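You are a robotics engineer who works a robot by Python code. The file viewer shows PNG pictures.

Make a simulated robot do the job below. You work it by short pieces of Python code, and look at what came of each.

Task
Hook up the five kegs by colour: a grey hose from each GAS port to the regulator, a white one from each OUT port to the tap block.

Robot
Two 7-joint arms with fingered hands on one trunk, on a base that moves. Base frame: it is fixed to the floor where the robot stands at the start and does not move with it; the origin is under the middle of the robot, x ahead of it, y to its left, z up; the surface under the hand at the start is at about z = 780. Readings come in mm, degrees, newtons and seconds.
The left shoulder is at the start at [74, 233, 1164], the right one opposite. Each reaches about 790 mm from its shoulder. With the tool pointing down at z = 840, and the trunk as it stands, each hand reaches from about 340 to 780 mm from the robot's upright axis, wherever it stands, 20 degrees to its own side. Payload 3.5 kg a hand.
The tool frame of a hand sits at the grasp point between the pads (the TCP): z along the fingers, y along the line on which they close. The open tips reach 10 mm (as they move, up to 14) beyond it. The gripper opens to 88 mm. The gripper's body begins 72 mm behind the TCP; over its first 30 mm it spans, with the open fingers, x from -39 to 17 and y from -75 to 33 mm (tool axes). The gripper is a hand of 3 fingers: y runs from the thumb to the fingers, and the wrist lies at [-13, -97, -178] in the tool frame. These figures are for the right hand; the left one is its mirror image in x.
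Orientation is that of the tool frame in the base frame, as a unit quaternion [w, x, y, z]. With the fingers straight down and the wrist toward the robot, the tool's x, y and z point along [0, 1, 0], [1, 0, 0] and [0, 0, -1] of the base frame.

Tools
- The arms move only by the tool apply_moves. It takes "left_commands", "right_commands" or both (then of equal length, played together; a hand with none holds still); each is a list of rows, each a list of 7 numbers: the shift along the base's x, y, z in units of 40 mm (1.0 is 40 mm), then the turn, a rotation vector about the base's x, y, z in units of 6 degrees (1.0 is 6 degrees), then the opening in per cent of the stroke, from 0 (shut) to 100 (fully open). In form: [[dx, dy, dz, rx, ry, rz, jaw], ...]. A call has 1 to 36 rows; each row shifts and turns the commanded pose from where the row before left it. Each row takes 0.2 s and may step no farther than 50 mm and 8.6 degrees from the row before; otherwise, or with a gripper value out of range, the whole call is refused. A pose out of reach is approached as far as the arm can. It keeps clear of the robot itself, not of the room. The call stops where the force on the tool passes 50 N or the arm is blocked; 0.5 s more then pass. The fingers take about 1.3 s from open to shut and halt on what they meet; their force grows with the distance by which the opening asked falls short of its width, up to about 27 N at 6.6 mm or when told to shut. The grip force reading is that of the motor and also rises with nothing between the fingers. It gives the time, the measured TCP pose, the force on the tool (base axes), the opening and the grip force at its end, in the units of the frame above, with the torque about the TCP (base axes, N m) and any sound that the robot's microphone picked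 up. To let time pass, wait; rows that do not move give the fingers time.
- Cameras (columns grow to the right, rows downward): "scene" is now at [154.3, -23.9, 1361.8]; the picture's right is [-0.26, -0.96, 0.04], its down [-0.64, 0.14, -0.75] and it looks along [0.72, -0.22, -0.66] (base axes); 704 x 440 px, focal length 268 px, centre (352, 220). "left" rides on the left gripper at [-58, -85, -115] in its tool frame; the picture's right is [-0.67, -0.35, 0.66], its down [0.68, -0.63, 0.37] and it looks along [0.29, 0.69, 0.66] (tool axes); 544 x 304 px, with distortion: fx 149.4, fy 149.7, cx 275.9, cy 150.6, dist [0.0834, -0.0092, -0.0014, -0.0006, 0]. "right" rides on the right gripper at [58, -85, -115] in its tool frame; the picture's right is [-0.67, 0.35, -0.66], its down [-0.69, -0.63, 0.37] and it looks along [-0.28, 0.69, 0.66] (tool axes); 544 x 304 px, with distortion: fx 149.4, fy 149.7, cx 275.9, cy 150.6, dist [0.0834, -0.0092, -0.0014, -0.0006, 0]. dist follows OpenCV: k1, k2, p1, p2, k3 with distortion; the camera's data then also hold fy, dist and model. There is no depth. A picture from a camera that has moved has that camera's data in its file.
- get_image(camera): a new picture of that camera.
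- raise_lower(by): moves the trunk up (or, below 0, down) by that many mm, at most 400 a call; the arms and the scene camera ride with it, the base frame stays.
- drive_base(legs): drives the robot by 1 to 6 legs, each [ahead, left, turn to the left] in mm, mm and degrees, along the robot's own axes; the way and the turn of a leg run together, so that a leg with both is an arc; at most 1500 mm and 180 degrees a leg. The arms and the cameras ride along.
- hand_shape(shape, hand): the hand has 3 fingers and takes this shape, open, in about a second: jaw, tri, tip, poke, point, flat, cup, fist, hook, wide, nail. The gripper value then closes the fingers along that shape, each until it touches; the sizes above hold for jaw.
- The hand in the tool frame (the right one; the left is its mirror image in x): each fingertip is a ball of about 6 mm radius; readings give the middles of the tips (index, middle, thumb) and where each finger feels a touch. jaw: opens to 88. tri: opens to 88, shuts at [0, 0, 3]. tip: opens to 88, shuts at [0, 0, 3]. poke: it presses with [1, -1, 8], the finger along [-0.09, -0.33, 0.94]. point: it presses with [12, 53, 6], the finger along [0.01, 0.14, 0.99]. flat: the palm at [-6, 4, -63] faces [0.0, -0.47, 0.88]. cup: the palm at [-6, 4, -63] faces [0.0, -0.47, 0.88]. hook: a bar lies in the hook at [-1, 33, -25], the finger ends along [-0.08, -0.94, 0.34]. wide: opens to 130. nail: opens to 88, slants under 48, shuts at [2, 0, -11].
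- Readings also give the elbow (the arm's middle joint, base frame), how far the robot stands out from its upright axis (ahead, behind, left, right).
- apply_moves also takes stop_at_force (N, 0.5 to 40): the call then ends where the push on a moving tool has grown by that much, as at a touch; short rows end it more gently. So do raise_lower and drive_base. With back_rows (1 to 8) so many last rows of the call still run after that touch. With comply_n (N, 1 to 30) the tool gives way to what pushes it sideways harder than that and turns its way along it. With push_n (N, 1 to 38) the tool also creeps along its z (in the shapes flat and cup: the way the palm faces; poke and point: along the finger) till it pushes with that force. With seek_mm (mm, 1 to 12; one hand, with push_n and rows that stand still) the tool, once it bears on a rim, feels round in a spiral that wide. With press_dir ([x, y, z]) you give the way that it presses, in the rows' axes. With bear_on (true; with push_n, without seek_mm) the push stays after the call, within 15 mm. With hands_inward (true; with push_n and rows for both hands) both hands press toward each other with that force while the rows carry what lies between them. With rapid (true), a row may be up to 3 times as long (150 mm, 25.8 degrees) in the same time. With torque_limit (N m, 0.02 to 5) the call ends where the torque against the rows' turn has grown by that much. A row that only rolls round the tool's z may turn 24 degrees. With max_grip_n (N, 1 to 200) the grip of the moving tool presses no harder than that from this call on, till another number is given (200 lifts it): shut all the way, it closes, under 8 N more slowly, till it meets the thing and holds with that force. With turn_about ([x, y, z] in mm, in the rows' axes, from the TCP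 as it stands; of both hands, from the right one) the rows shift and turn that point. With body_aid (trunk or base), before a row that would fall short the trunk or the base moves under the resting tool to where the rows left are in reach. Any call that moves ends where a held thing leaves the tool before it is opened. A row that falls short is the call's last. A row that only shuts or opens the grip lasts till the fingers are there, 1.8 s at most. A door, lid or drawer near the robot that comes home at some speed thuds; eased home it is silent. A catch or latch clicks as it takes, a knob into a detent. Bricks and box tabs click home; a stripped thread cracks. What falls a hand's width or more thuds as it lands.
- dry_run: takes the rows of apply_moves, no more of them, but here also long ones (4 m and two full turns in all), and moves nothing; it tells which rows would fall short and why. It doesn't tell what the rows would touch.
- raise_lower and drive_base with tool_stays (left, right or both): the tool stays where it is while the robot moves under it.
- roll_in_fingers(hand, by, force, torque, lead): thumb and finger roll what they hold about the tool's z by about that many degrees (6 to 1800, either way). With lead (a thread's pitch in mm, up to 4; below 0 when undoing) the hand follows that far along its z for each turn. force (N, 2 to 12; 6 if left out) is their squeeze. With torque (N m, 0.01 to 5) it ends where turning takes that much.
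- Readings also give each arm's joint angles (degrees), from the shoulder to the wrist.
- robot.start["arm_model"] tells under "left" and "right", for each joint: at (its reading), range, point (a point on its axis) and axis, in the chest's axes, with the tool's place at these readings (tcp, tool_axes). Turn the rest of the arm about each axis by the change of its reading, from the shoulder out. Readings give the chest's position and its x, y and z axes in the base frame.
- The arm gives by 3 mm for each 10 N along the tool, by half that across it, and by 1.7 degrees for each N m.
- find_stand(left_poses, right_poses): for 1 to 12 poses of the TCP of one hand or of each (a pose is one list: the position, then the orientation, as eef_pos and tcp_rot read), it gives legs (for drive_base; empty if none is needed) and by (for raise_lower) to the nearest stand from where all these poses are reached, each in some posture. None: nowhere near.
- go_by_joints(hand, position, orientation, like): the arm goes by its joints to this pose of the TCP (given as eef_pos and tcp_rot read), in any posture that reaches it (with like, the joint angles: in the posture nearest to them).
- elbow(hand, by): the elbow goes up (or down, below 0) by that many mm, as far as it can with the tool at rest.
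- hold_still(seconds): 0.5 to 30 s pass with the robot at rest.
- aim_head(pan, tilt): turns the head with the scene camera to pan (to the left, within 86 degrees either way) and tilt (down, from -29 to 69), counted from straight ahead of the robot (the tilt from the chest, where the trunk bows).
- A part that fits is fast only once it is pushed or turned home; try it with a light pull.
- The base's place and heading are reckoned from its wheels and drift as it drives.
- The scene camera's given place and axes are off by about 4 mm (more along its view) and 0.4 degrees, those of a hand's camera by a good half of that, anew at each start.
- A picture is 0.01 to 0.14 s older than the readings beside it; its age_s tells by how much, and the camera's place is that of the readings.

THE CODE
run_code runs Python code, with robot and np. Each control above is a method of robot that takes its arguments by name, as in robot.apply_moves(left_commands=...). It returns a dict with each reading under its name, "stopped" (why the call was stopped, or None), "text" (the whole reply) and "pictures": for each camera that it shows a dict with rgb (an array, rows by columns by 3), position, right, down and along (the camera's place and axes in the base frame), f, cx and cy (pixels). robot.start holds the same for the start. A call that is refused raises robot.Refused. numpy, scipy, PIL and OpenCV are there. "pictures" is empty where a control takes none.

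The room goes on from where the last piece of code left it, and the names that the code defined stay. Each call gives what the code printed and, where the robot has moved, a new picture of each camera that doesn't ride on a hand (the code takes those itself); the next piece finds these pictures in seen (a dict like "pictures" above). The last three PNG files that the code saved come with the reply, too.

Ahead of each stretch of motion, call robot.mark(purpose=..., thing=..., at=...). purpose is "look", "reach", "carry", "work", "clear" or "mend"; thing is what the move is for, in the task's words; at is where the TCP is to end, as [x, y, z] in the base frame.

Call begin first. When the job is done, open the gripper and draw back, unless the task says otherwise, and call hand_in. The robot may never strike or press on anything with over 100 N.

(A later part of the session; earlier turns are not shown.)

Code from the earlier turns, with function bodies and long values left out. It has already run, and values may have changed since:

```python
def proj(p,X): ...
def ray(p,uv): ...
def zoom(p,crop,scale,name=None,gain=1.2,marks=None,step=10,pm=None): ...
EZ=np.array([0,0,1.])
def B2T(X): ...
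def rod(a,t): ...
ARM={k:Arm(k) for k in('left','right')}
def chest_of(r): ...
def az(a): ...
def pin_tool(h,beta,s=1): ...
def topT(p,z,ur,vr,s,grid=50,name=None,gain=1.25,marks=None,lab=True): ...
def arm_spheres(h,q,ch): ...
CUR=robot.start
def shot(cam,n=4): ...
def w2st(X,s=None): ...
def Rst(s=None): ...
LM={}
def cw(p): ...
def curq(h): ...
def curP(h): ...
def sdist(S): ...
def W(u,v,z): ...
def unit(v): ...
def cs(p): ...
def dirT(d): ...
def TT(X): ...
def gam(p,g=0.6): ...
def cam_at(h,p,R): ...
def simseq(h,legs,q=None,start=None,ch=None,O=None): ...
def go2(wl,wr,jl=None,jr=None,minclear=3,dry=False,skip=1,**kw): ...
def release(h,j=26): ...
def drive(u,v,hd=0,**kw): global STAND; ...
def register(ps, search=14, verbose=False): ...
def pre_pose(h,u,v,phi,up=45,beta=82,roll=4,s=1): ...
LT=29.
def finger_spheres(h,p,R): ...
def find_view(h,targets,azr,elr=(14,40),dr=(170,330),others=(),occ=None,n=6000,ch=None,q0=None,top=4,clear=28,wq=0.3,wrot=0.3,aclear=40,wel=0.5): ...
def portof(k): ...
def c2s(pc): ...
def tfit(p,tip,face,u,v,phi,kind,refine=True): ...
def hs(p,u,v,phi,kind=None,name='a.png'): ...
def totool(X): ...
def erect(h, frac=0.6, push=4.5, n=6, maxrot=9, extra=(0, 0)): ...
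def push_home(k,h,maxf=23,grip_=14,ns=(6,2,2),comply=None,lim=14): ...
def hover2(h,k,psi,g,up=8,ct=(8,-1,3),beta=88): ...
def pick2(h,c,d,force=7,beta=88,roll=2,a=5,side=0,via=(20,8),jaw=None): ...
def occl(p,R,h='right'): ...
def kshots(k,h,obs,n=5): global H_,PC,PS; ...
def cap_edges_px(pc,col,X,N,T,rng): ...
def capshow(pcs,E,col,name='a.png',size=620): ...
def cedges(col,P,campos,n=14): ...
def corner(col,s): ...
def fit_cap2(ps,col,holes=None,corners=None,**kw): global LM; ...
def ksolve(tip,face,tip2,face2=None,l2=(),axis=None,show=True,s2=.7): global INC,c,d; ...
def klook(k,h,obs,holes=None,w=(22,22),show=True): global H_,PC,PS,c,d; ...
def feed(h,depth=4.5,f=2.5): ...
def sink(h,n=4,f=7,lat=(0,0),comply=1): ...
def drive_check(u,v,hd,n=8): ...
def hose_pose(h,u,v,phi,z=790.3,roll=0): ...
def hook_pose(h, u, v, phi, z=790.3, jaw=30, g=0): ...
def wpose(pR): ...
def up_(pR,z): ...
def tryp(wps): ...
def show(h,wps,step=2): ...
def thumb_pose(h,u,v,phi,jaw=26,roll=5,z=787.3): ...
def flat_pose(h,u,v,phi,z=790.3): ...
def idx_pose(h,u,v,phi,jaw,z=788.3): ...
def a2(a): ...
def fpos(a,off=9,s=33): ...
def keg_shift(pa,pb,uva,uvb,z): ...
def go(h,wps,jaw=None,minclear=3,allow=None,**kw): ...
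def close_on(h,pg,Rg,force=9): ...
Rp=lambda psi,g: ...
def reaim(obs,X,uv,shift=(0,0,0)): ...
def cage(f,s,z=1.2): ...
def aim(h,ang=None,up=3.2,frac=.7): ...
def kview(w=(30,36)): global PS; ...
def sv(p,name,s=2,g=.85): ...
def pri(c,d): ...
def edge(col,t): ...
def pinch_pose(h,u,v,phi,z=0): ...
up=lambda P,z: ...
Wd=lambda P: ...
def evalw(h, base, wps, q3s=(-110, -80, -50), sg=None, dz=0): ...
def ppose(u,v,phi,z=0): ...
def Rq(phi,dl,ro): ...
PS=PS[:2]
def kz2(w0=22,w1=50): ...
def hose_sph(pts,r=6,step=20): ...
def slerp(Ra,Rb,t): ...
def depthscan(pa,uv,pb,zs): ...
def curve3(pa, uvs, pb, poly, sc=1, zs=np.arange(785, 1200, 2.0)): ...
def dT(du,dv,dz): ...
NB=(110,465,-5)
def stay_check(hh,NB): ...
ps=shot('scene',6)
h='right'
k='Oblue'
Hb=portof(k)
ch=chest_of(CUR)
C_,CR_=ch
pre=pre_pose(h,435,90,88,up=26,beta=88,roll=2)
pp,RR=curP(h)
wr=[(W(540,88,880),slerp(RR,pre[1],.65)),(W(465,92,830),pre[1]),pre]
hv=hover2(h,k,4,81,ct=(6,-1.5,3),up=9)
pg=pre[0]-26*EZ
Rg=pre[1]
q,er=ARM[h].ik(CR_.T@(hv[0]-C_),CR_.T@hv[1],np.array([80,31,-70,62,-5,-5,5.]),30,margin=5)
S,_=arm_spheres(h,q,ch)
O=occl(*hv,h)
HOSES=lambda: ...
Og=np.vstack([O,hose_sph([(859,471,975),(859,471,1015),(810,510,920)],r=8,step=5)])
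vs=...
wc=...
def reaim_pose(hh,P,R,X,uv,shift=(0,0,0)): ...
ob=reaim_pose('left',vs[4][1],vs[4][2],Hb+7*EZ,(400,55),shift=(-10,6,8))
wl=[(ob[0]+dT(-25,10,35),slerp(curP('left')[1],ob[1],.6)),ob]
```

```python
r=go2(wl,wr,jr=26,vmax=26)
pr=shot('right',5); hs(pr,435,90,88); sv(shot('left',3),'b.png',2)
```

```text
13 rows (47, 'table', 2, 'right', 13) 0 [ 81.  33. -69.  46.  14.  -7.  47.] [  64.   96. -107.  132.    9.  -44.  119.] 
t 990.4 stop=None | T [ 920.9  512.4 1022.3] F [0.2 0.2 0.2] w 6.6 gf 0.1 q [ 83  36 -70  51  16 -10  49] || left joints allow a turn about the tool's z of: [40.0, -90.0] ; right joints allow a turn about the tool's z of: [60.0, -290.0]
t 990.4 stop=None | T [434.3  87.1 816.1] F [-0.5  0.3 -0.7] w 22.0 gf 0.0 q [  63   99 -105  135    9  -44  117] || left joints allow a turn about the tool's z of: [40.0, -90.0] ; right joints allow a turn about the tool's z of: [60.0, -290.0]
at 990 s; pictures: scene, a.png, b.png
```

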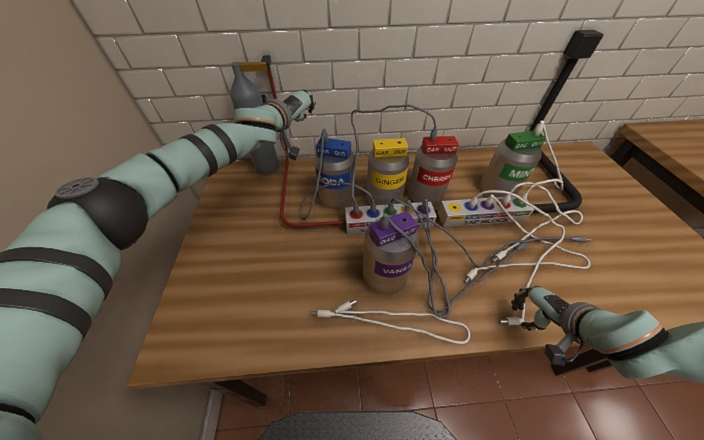

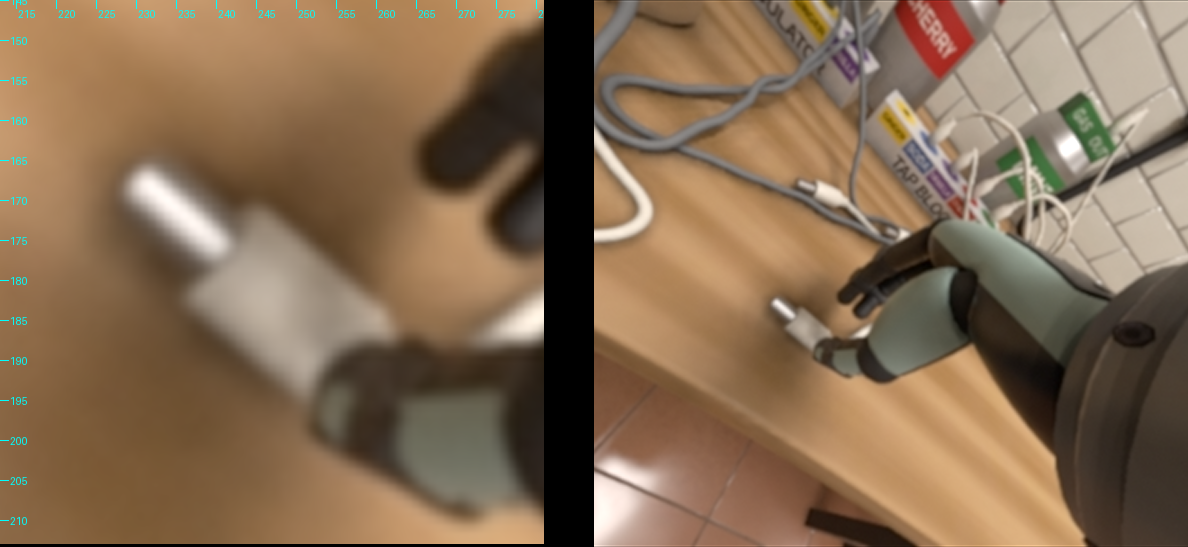

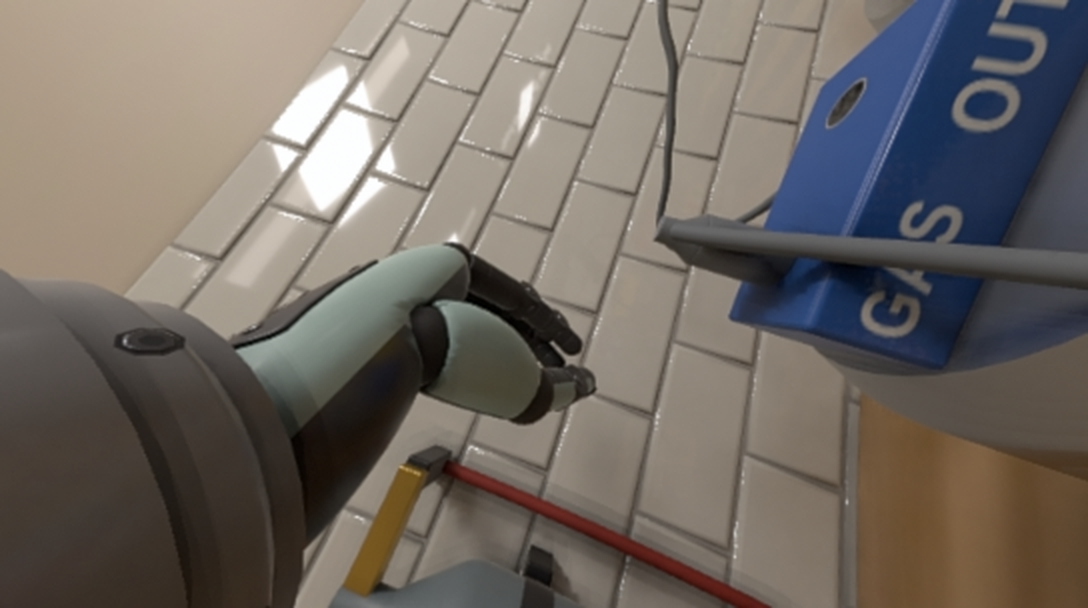

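```python
c,d=tfit(pr,(229.8,167.6),(240.6,176.6),435,90,88,'w',refine=False); ph=dirT(d)[0]
assert abs(ph-89)<8 and np.linalg.norm(TT(c)[:2]-[435,90])<6
d=Rst().T@az((ph+88)/2)
pg,Rg=pick2(h,c,d,a=6,via=(15,7),force=9)
F_=np.array(CUR[h+'_fingertips']); print(CUR.get(h+'_touch'))
assert F_[0,1]-F_[2,1]>21 and F_[1,1]-F_[2,1]>19.5
wc=[(pg+22*EZ,Rg),(W(545,95,870),Rq(90,4,10)),(W(665,140,1010),Rq(92,14,38)),(W(765,280,1088),Rq(94,42,64)),(W(822,402,1060),Rq(94,72,76)),hv]
robot.mark(purpose='carry',thing='white hose plug to the OUT port of the blue keg',at=[float(x) for x in hv[0]])
r=go(h,wc,vmax=26,max_grip_n=13)
print(CUR[h+'_fingertips'],CUR.get(h+'_touch'))
kshots(k,h,'left',3); PS=PS[:2]; kz2(50,62)
```

```text
res [-0.5 -0.4  0.6  0.4]
[432.8  92.3 787.8] (88.5, 0.0)
t 991.3 stop=None | T [432.8  88.3 798.8] F [-0.1 -0.1  0.2] w 22.0 gf 0.0 q [  63   95 -108  132    5  -46  122] || right joints allow a turn about the tool's z of: [60.0, -290.0]
t 993.1 stop=stopped in row 6 (right hand): the force on the tool changed by as much as was asked; the commanded pose now lies on the row's line, as far along as the tool got | T [432.8  89.1 790.4] F [-0.2 -0.4  0. ] w 21.7 gf 0.1 q [  62   94 -108  131    3  -45  123] || right joints allow a turn about the tool's z of: [60.0, -290.0] ; stopped in row 6 (right hand): the force on the tool changed by as much as was asked; the commanded pose now lies on the row's line, as far along as the tool got
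off [-0.27  0.88 -0.07]
t 995.2 stop=None | T [433.1  89.3 789.7] F [0.4 0.6 1.6] w 8.5 gf 8.2 q [  62   94 -108  131    4  -46  122] || left_mean force: [-0.15, 0.19, 0.23] ; right_mean force: [-0.02, 0.53, 2.77] ; right_touch: [[5.5, 5.5, 4.1], [-7.6, 6.4, 3.6], [0.6, -9.8, 4.1]] ; right joints allow a turn about the tool's z of: [60.0, -290.0]
off [-0.03  1.08 -0.77] [[6.1, 10.5, 4.4], [-9.4, 10.4, 3.2], [0.1, -12.0, 1.7]]
[[5.5, 5.5, 4.1], [-7.6, 6.4, 3.6], [0.6, -9.8, 4.1]]
t 1002.2 stop=None | T [ 844.9  428.7 1018.7] F [ 0.1 -0.4 -0.7] w 8.0 gf 12.7 q [ 102   28 -114   62  -60  -28  107] || right_touch: [[4.5, 5.3, 3.0], [-7.6, 6.1, 2.5], [0.1, -9.2, 2.5]] ; right joints allow a turn about the tool's z of: [120.0, -40.0]
[[5.1, 9.2, 4.1], [-8.8, 9.8, 2.6], [0.1, -12.0, 1.7]] [[4.5, 5.3, 3.0], [-7.6, 6.1, 2.5], [0.1, -9.2, 2.5]]
at 1002 s; pictures: scene, a.png
```

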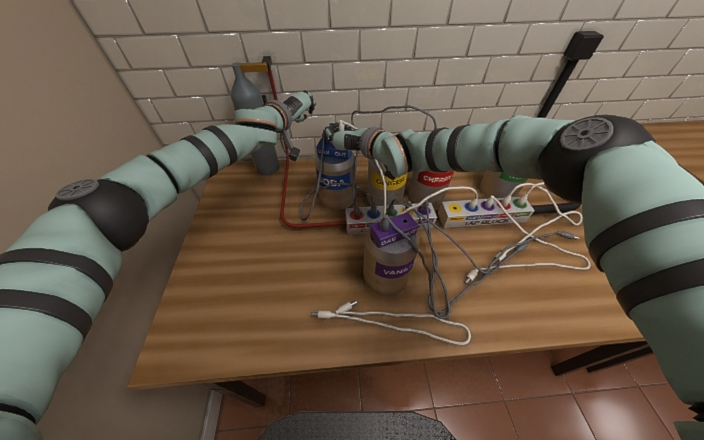

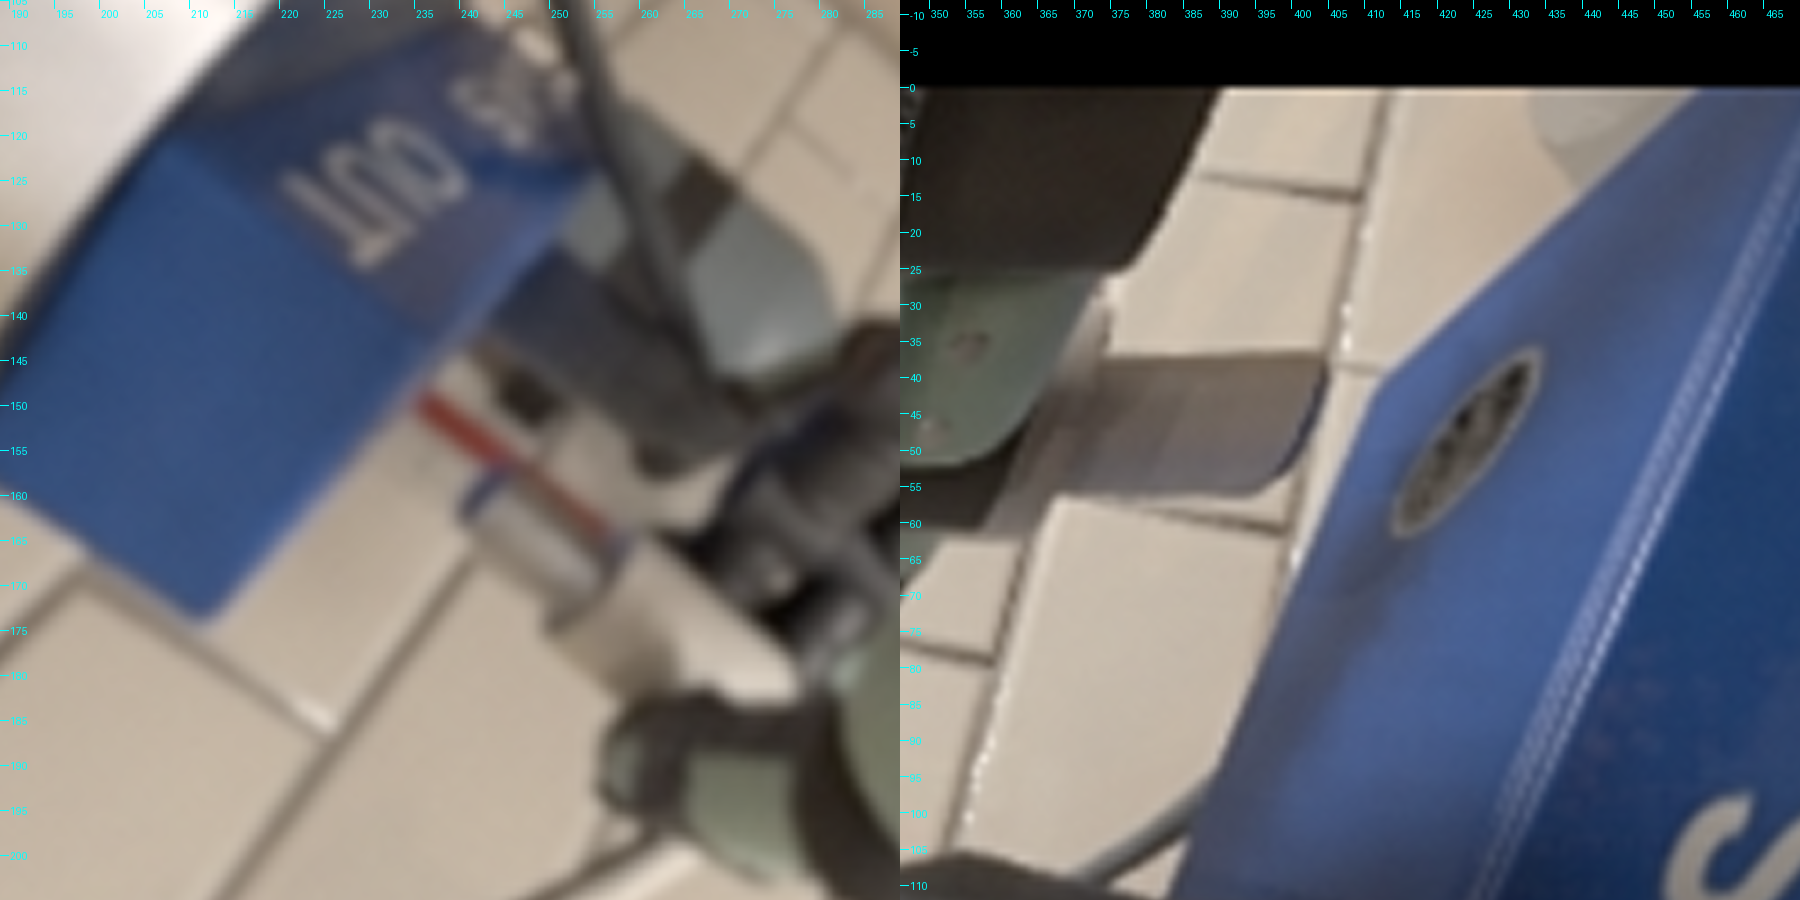

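```python
pcs,E=fit_cap2(PS,'blue',holes={1:{'Oblue':(424.2,49)}},corners={0:{'FR':(238.2,143.8),'BR':(211.8,175)},1:{'BR':(411.3,41)}})
PC=[c2s(p) for p in pcs]; H_=w2st(LM[k]); pp,RR=curP(h); c=pp+RR@np.array([4,-1.5,3]); d=RR@pin_tool(h,88)
ksolve((242.4,160.2),(254.3,169.7),(401,45.5),face2=(366,46.8),s2=1.0)
```

```text
right 8 shift [ 4.5  3.9 -2.9] [-0.24 -0.27  0.07]
left 17 shift [ 2.7 -0.7 -1. ] [ 0.29  0.16 -0.1 ]
[40.97 19.22 30.   -1.07 -0.16]
res [0.1 0.2 1.2 1.2 0.4 0.2 2.  1.4] tip sd [0.4 0.4 0.3]
beta 93 dir [-0.21 -0.13 -0.97] tip-hole [ 0.9 -0.8 10.7]
at 1002 s; pictures: a.png
```

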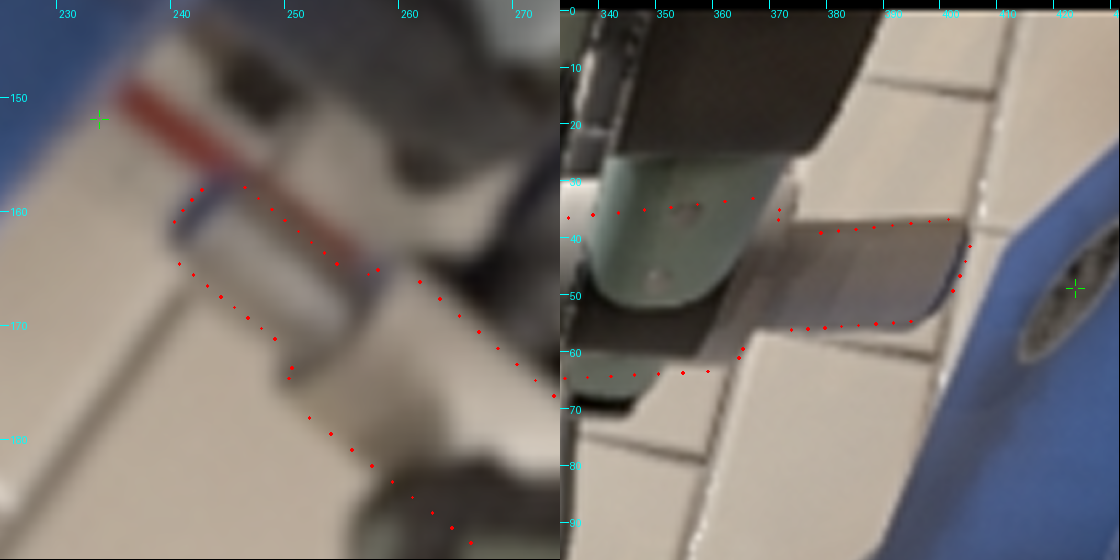

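```python
aim(h,7,up=3.5); print(sdist(arm_spheres(h,curq(h),chest_of(CUR))[0][4:])); kshots(k,h,'left',3); PS=PS[:2]; kz2(40,45)
```

```text
t 1003.3 stop=None | T [ 841.4  427.2 1009.5] F [-0.5  0.2 -0.1] w 8.0 gf 13.0 q [  97   29 -111   62  -58  -37  104] || right_touch: [[4.8, 6.1, 2.4], [-8.4, 5.7, 3.4], [0.2, -9.4, 3.5]] ; right joints allow a turn about the tool's z of: [90.0, -60.0]
(26, 'purple', 4)
at 1003 s; pictures: scene, a.png
```

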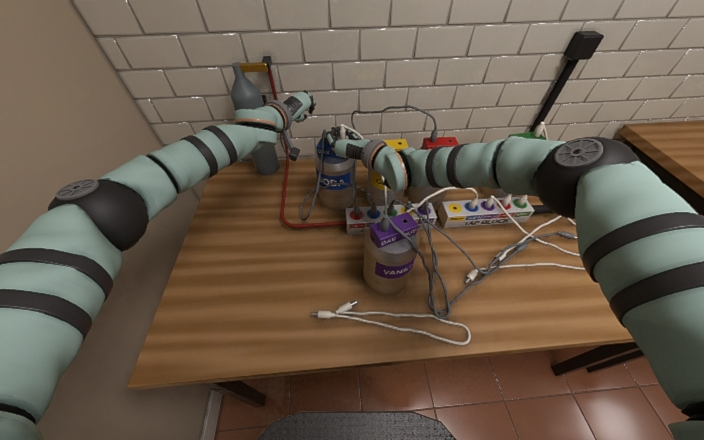

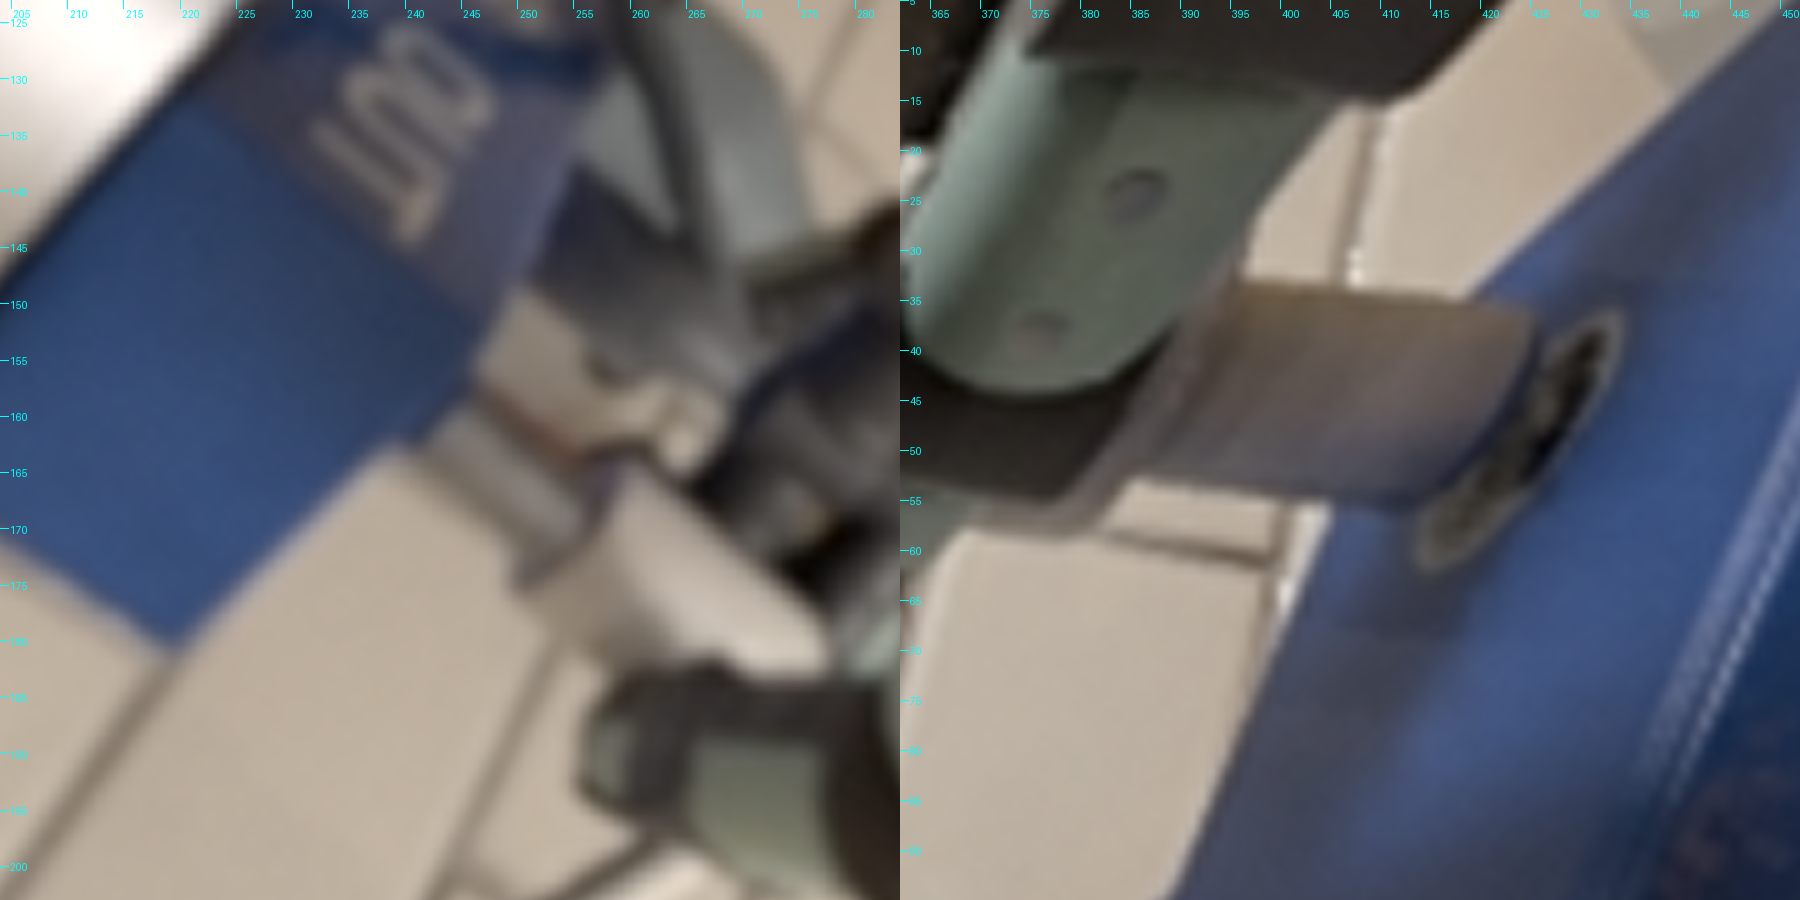

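```python
pcs,E=fit_cap2(PS,'blue',holes={1:{'Oblue':(424,49)}},corners={0:{'FR':(245.8,156),'BR':(219.8,181.5)}})
PC=[c2s(p) for p in pcs]; H_=w2st(LM[k])
ksolve((242.4,160.2),(254.3,169.5),(419.5,45.6),face2=(386,42.6),s2=1.0,show=False)
e_=B2T(c+LT*d-H_)
if np.hypot(*e_[:2])<3:
    robot.mark(purpose='work',thing='put the white plug into the OUT port of the blue keg',at=[float(x) for x in portof(k)+25*EZ])
    feed(h)
kview((30,40))
```

```text
right 8 shift [-4.9 -3.  -2.8] [ 0.03  0.07 -0.04]
left 15 shift [ 2.3 -0.6 -1.4] [0.06 0.12 0.07]
[40.97 19.22 30.   -1.07 -0.16]
res [0.3 0.4 0.1 0.2 0.3 0.3 0.5 0.4] tip sd [0.3 0.4 0.3]
beta 91 dir [-0.06 -0.05 -1.  ] tip-hole [-1.8  1.1  3.4]
free [ 0.3 -0.1 -5.7] depth by kinematics 2.3 [-0.5  0.6  1.9] [[5.1, 9.2, 4.1], [-8.8, 9.8, 2.6], [0.1, -12.0, 1.7]] []
at 1005 s; pictures: scene, a.png
```

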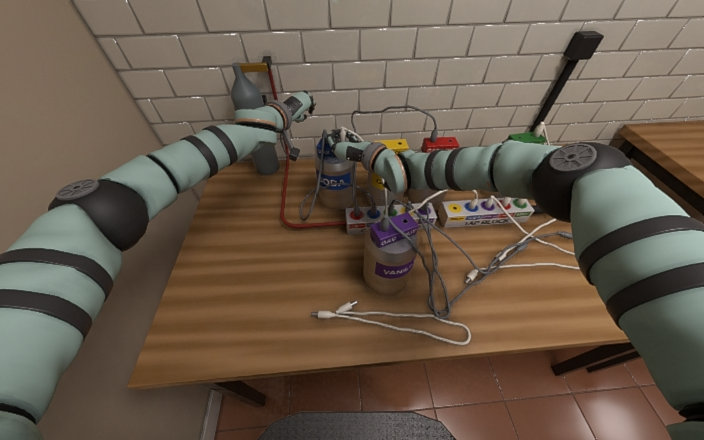

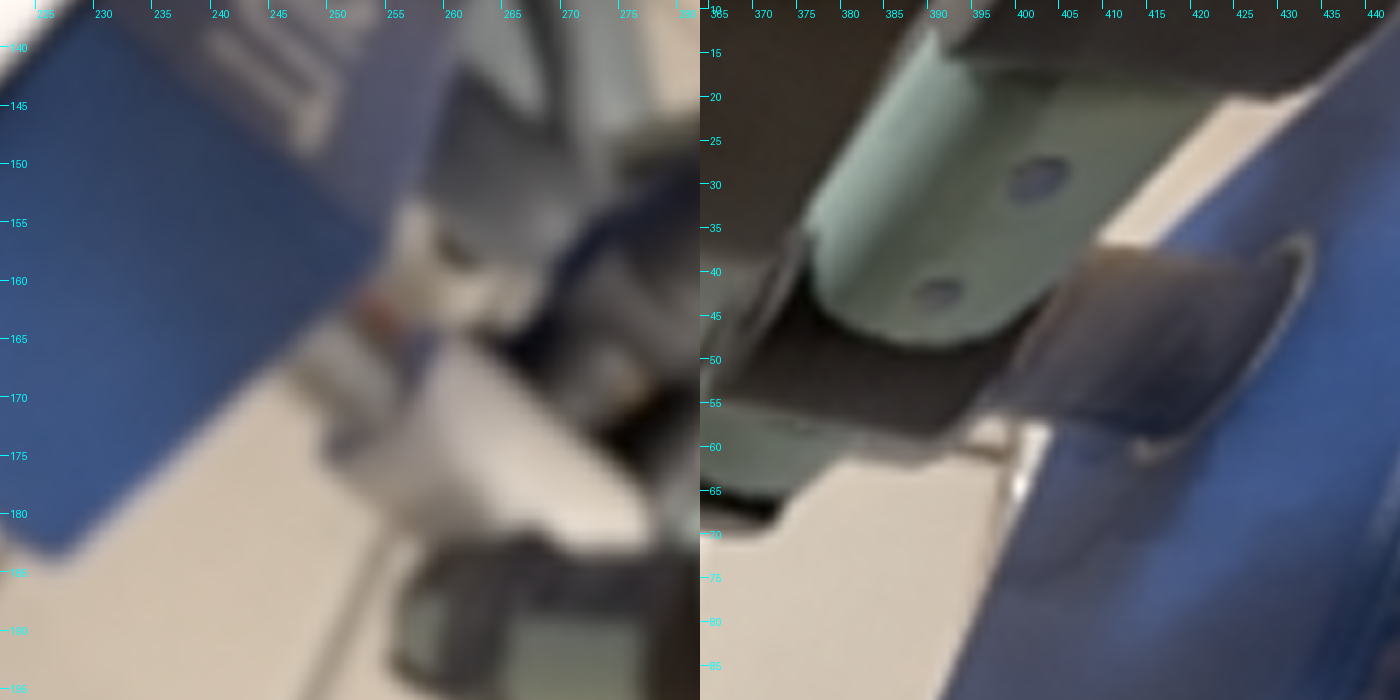

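```python
erect(h,frac=.2,push=4); dz=sink(h); print(sdist(arm_spheres(h,curq(h),chest_of(CUR))[0][4:]))
ok=push_home(k,h,maxf=27,grip_=24,comply=1.5,lim=11); print(ok,CUR[h+'_grip_force']); kview((30,40))
```

```text
None asked [-2.  -1.4 -0.1] got [-0.3 -2.7 -1.7] [-0.   1.3  3.4] [[5.1, 9.2, 4.1], [-8.8, 9.8, 2.6], [0.1, -12.0, 1.7]] []
free [-1.7  2.7 -6. ] [0.5 2.  6.2] [[6.0, 10.7, 3.9], [-10.2, 10.1, 3.7], [-0.7, -13.1, 3.2]] []
(13, 'purple', 4)
False F [ 1.31  2.82 10.4 ] moved [-0.28 -1.27 -7.1 ] ['heard: snap'] [[3.8, 10.2, 3.7], [-9.5, 11.7, 4.3], [-2.5, -10.9, 2.3]]
True 23.8
at 1009 s; pictures: scene, a.png
```

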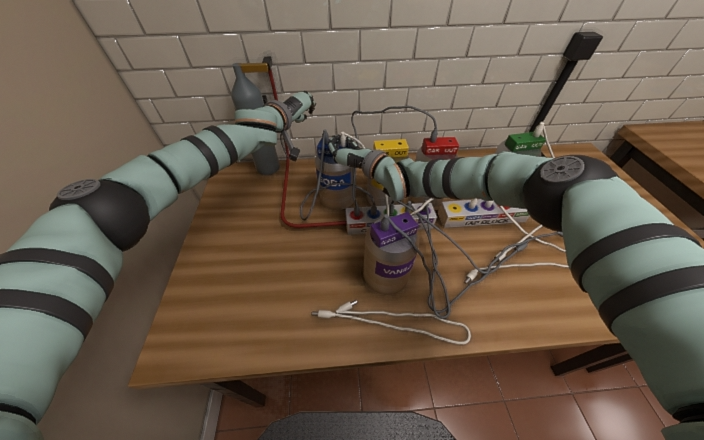

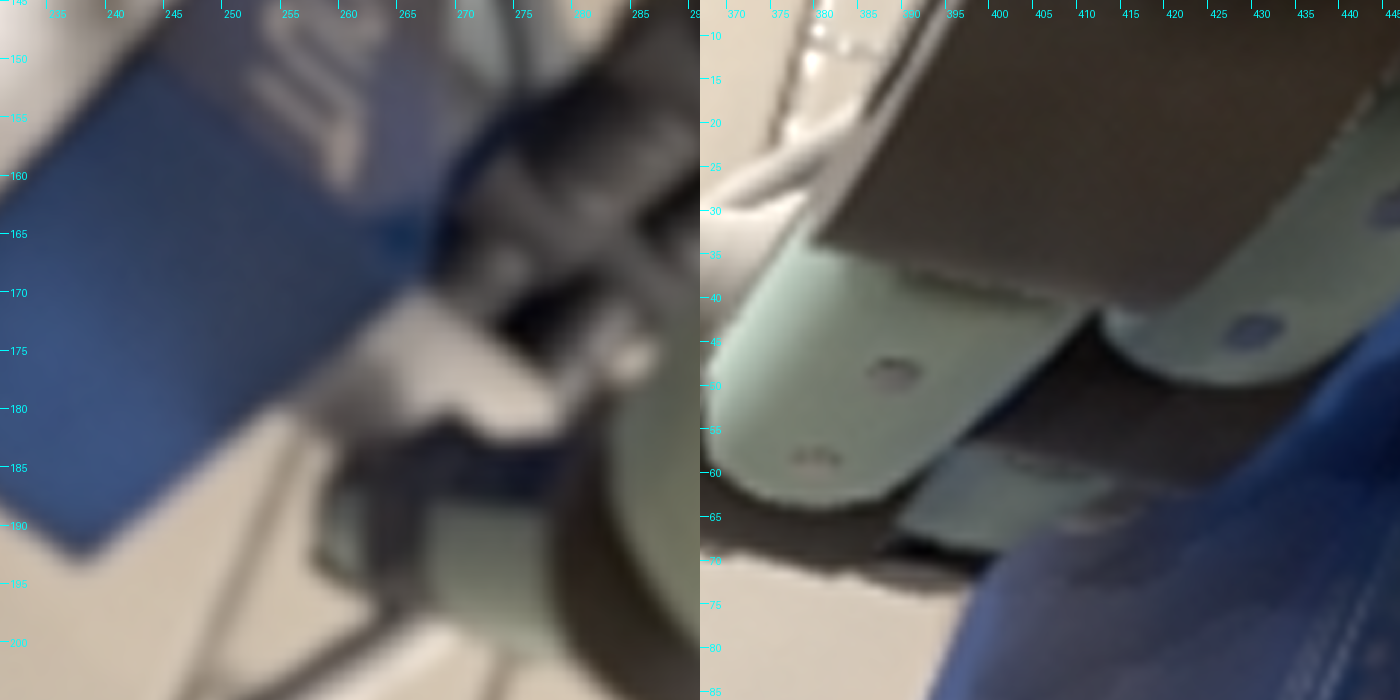

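```python
ps=shot('scene',5); pr=shot('right',3); pl=shot('left',3)
zoom(gam(cs(ps),.85),(300,100,540,260),6,name='a.png',gain=1.05,step=10); sv(pr,'b.png',2); sv(pl,'c.png',2)
print(TT(cam_at('right',*curP('right'))['position']),TT(curP('right')[0]))
```

```text
[729.5 336.1 928.2] [839.3 425.8 989. ]
at 1009 s; pictures: a.png, b.png, c.png
```

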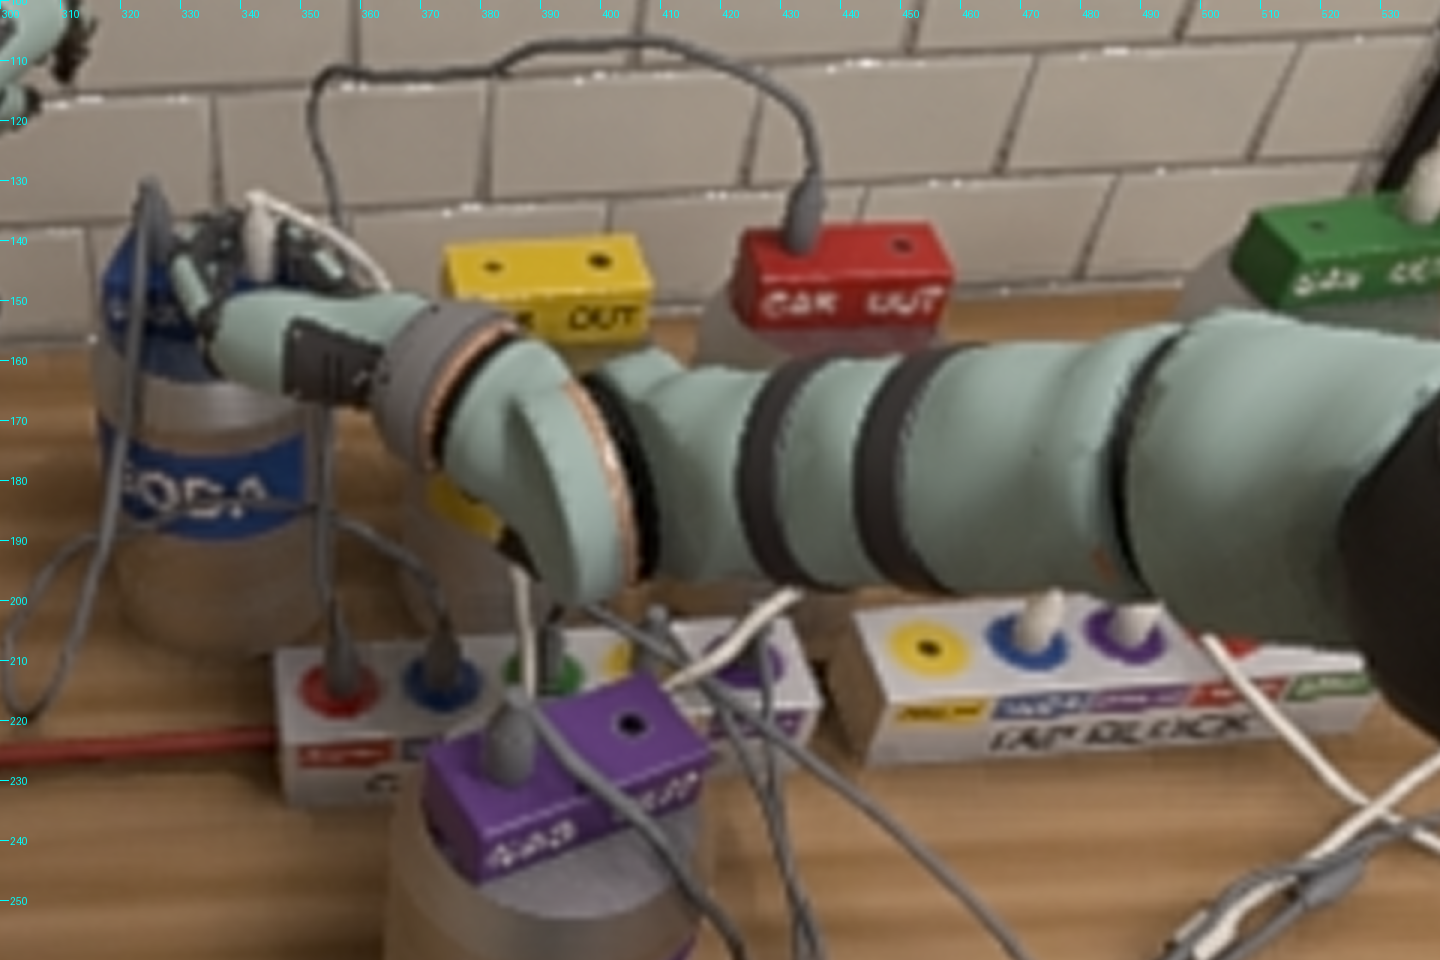

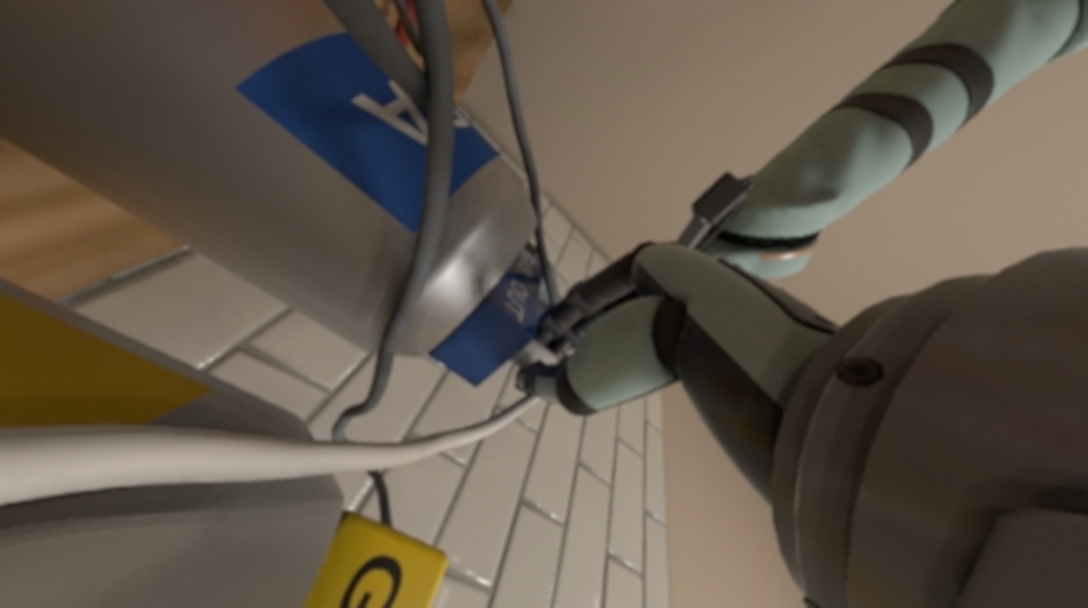

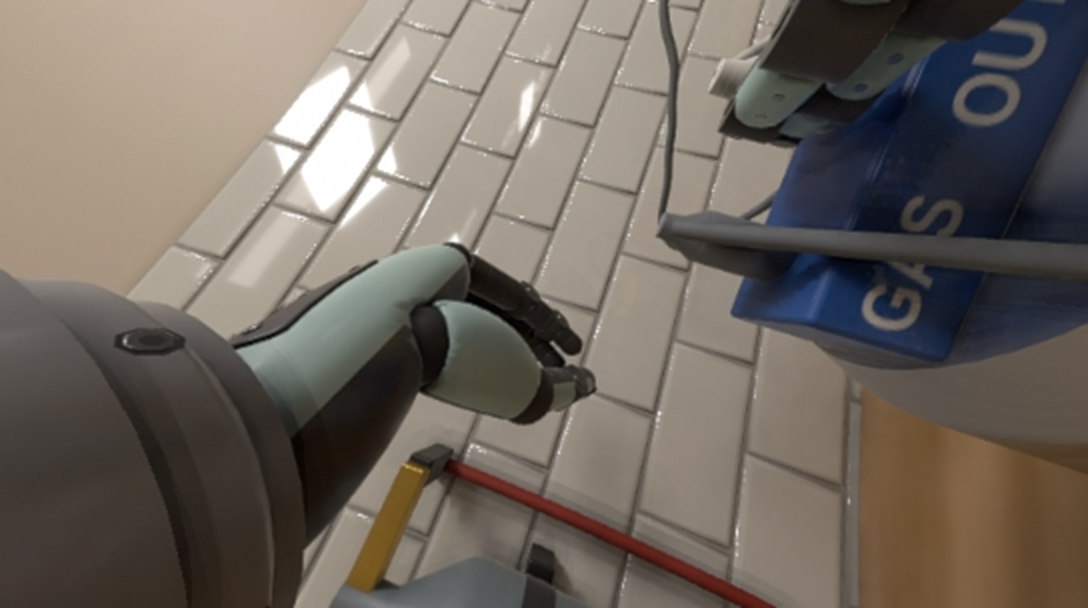

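```python
pp,RR=curP(h); bz=RR[:,2].copy(); bz[2]=-.55; bz=unit(bz); HK=hook_pose(h,422,224,160,jaw=30)
w=[(pp+10*EZ-bz*40,RR),(W(760,340,1085),slerp(RR,HK[1],.2)),(W(640,190,1030),slerp(RR,HK[1],.6)),(W(490,185,900),slerp(RR,HK[1],.95)),up(HK,34)]
simseq(h,[('to',w),('down',[HK]),('drag',[hook_pose(h,410,100,150),hook_pose(h,440,-50,130),hook_pose(h,455,-160,115)])],start=(pp+7*EZ,RR))
```

```text
to 18 {'qend': array([ 101.,   79., -140.,  128.,  -39.,    0.,  102.]), 'err': 0.0, 'marg': 7, 'clear': (11, 'purple', 8)}
down 3 {'qend': array([  91.,   76., -134.,  124.,  -40.,   -2.,  101.]), 'err': 0.0, 'marg': 8, 'clear': (21, 'table', 0)}
drag 11 {'qend': array([ 45.,  94., -93.,  69.,  -6.,  44.,  62.]), 'err': 0.0, 'marg': 15, 'clear': (21, 'table', 0)}
at 1009 s; pictures: none, as the robot has not moved
```

```python
robot.mark(purpose='clear',thing='white plug in the OUT port of the blue keg',at=[float(x) for x in w[1][0]])
release('right',27); pp,RR=curP(h); w[0]=(pp+6*EZ-bz*36,RR)
robot.mark(purpose='reach',thing='bend of the last loose white hose',at=[float(x) for x in HK[0]])
r=go(h,w,jaw=30,vmax=32)
pr=shot('right',4); ps=shot('scene',5); sv(pr,'a.png',3); zoom(gam(cs(ps),.85),(290,100,600,360),5,name='b.png',gain=1.05,step=10); sv(shot('left',3),'c.png',2)
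```

```text
t 1016.8 stop=None | T [411.1 204.8 824.2] F [-0.6 -0.  -0.1] w 26.7 gf 0.0 q [ 102   79 -141  129  -53    0  117] || right joints allow a turn about the tool's z of: [0.0, -240.0]
at 1017 s; pictures: scene, a.png, b.png, c.png
```

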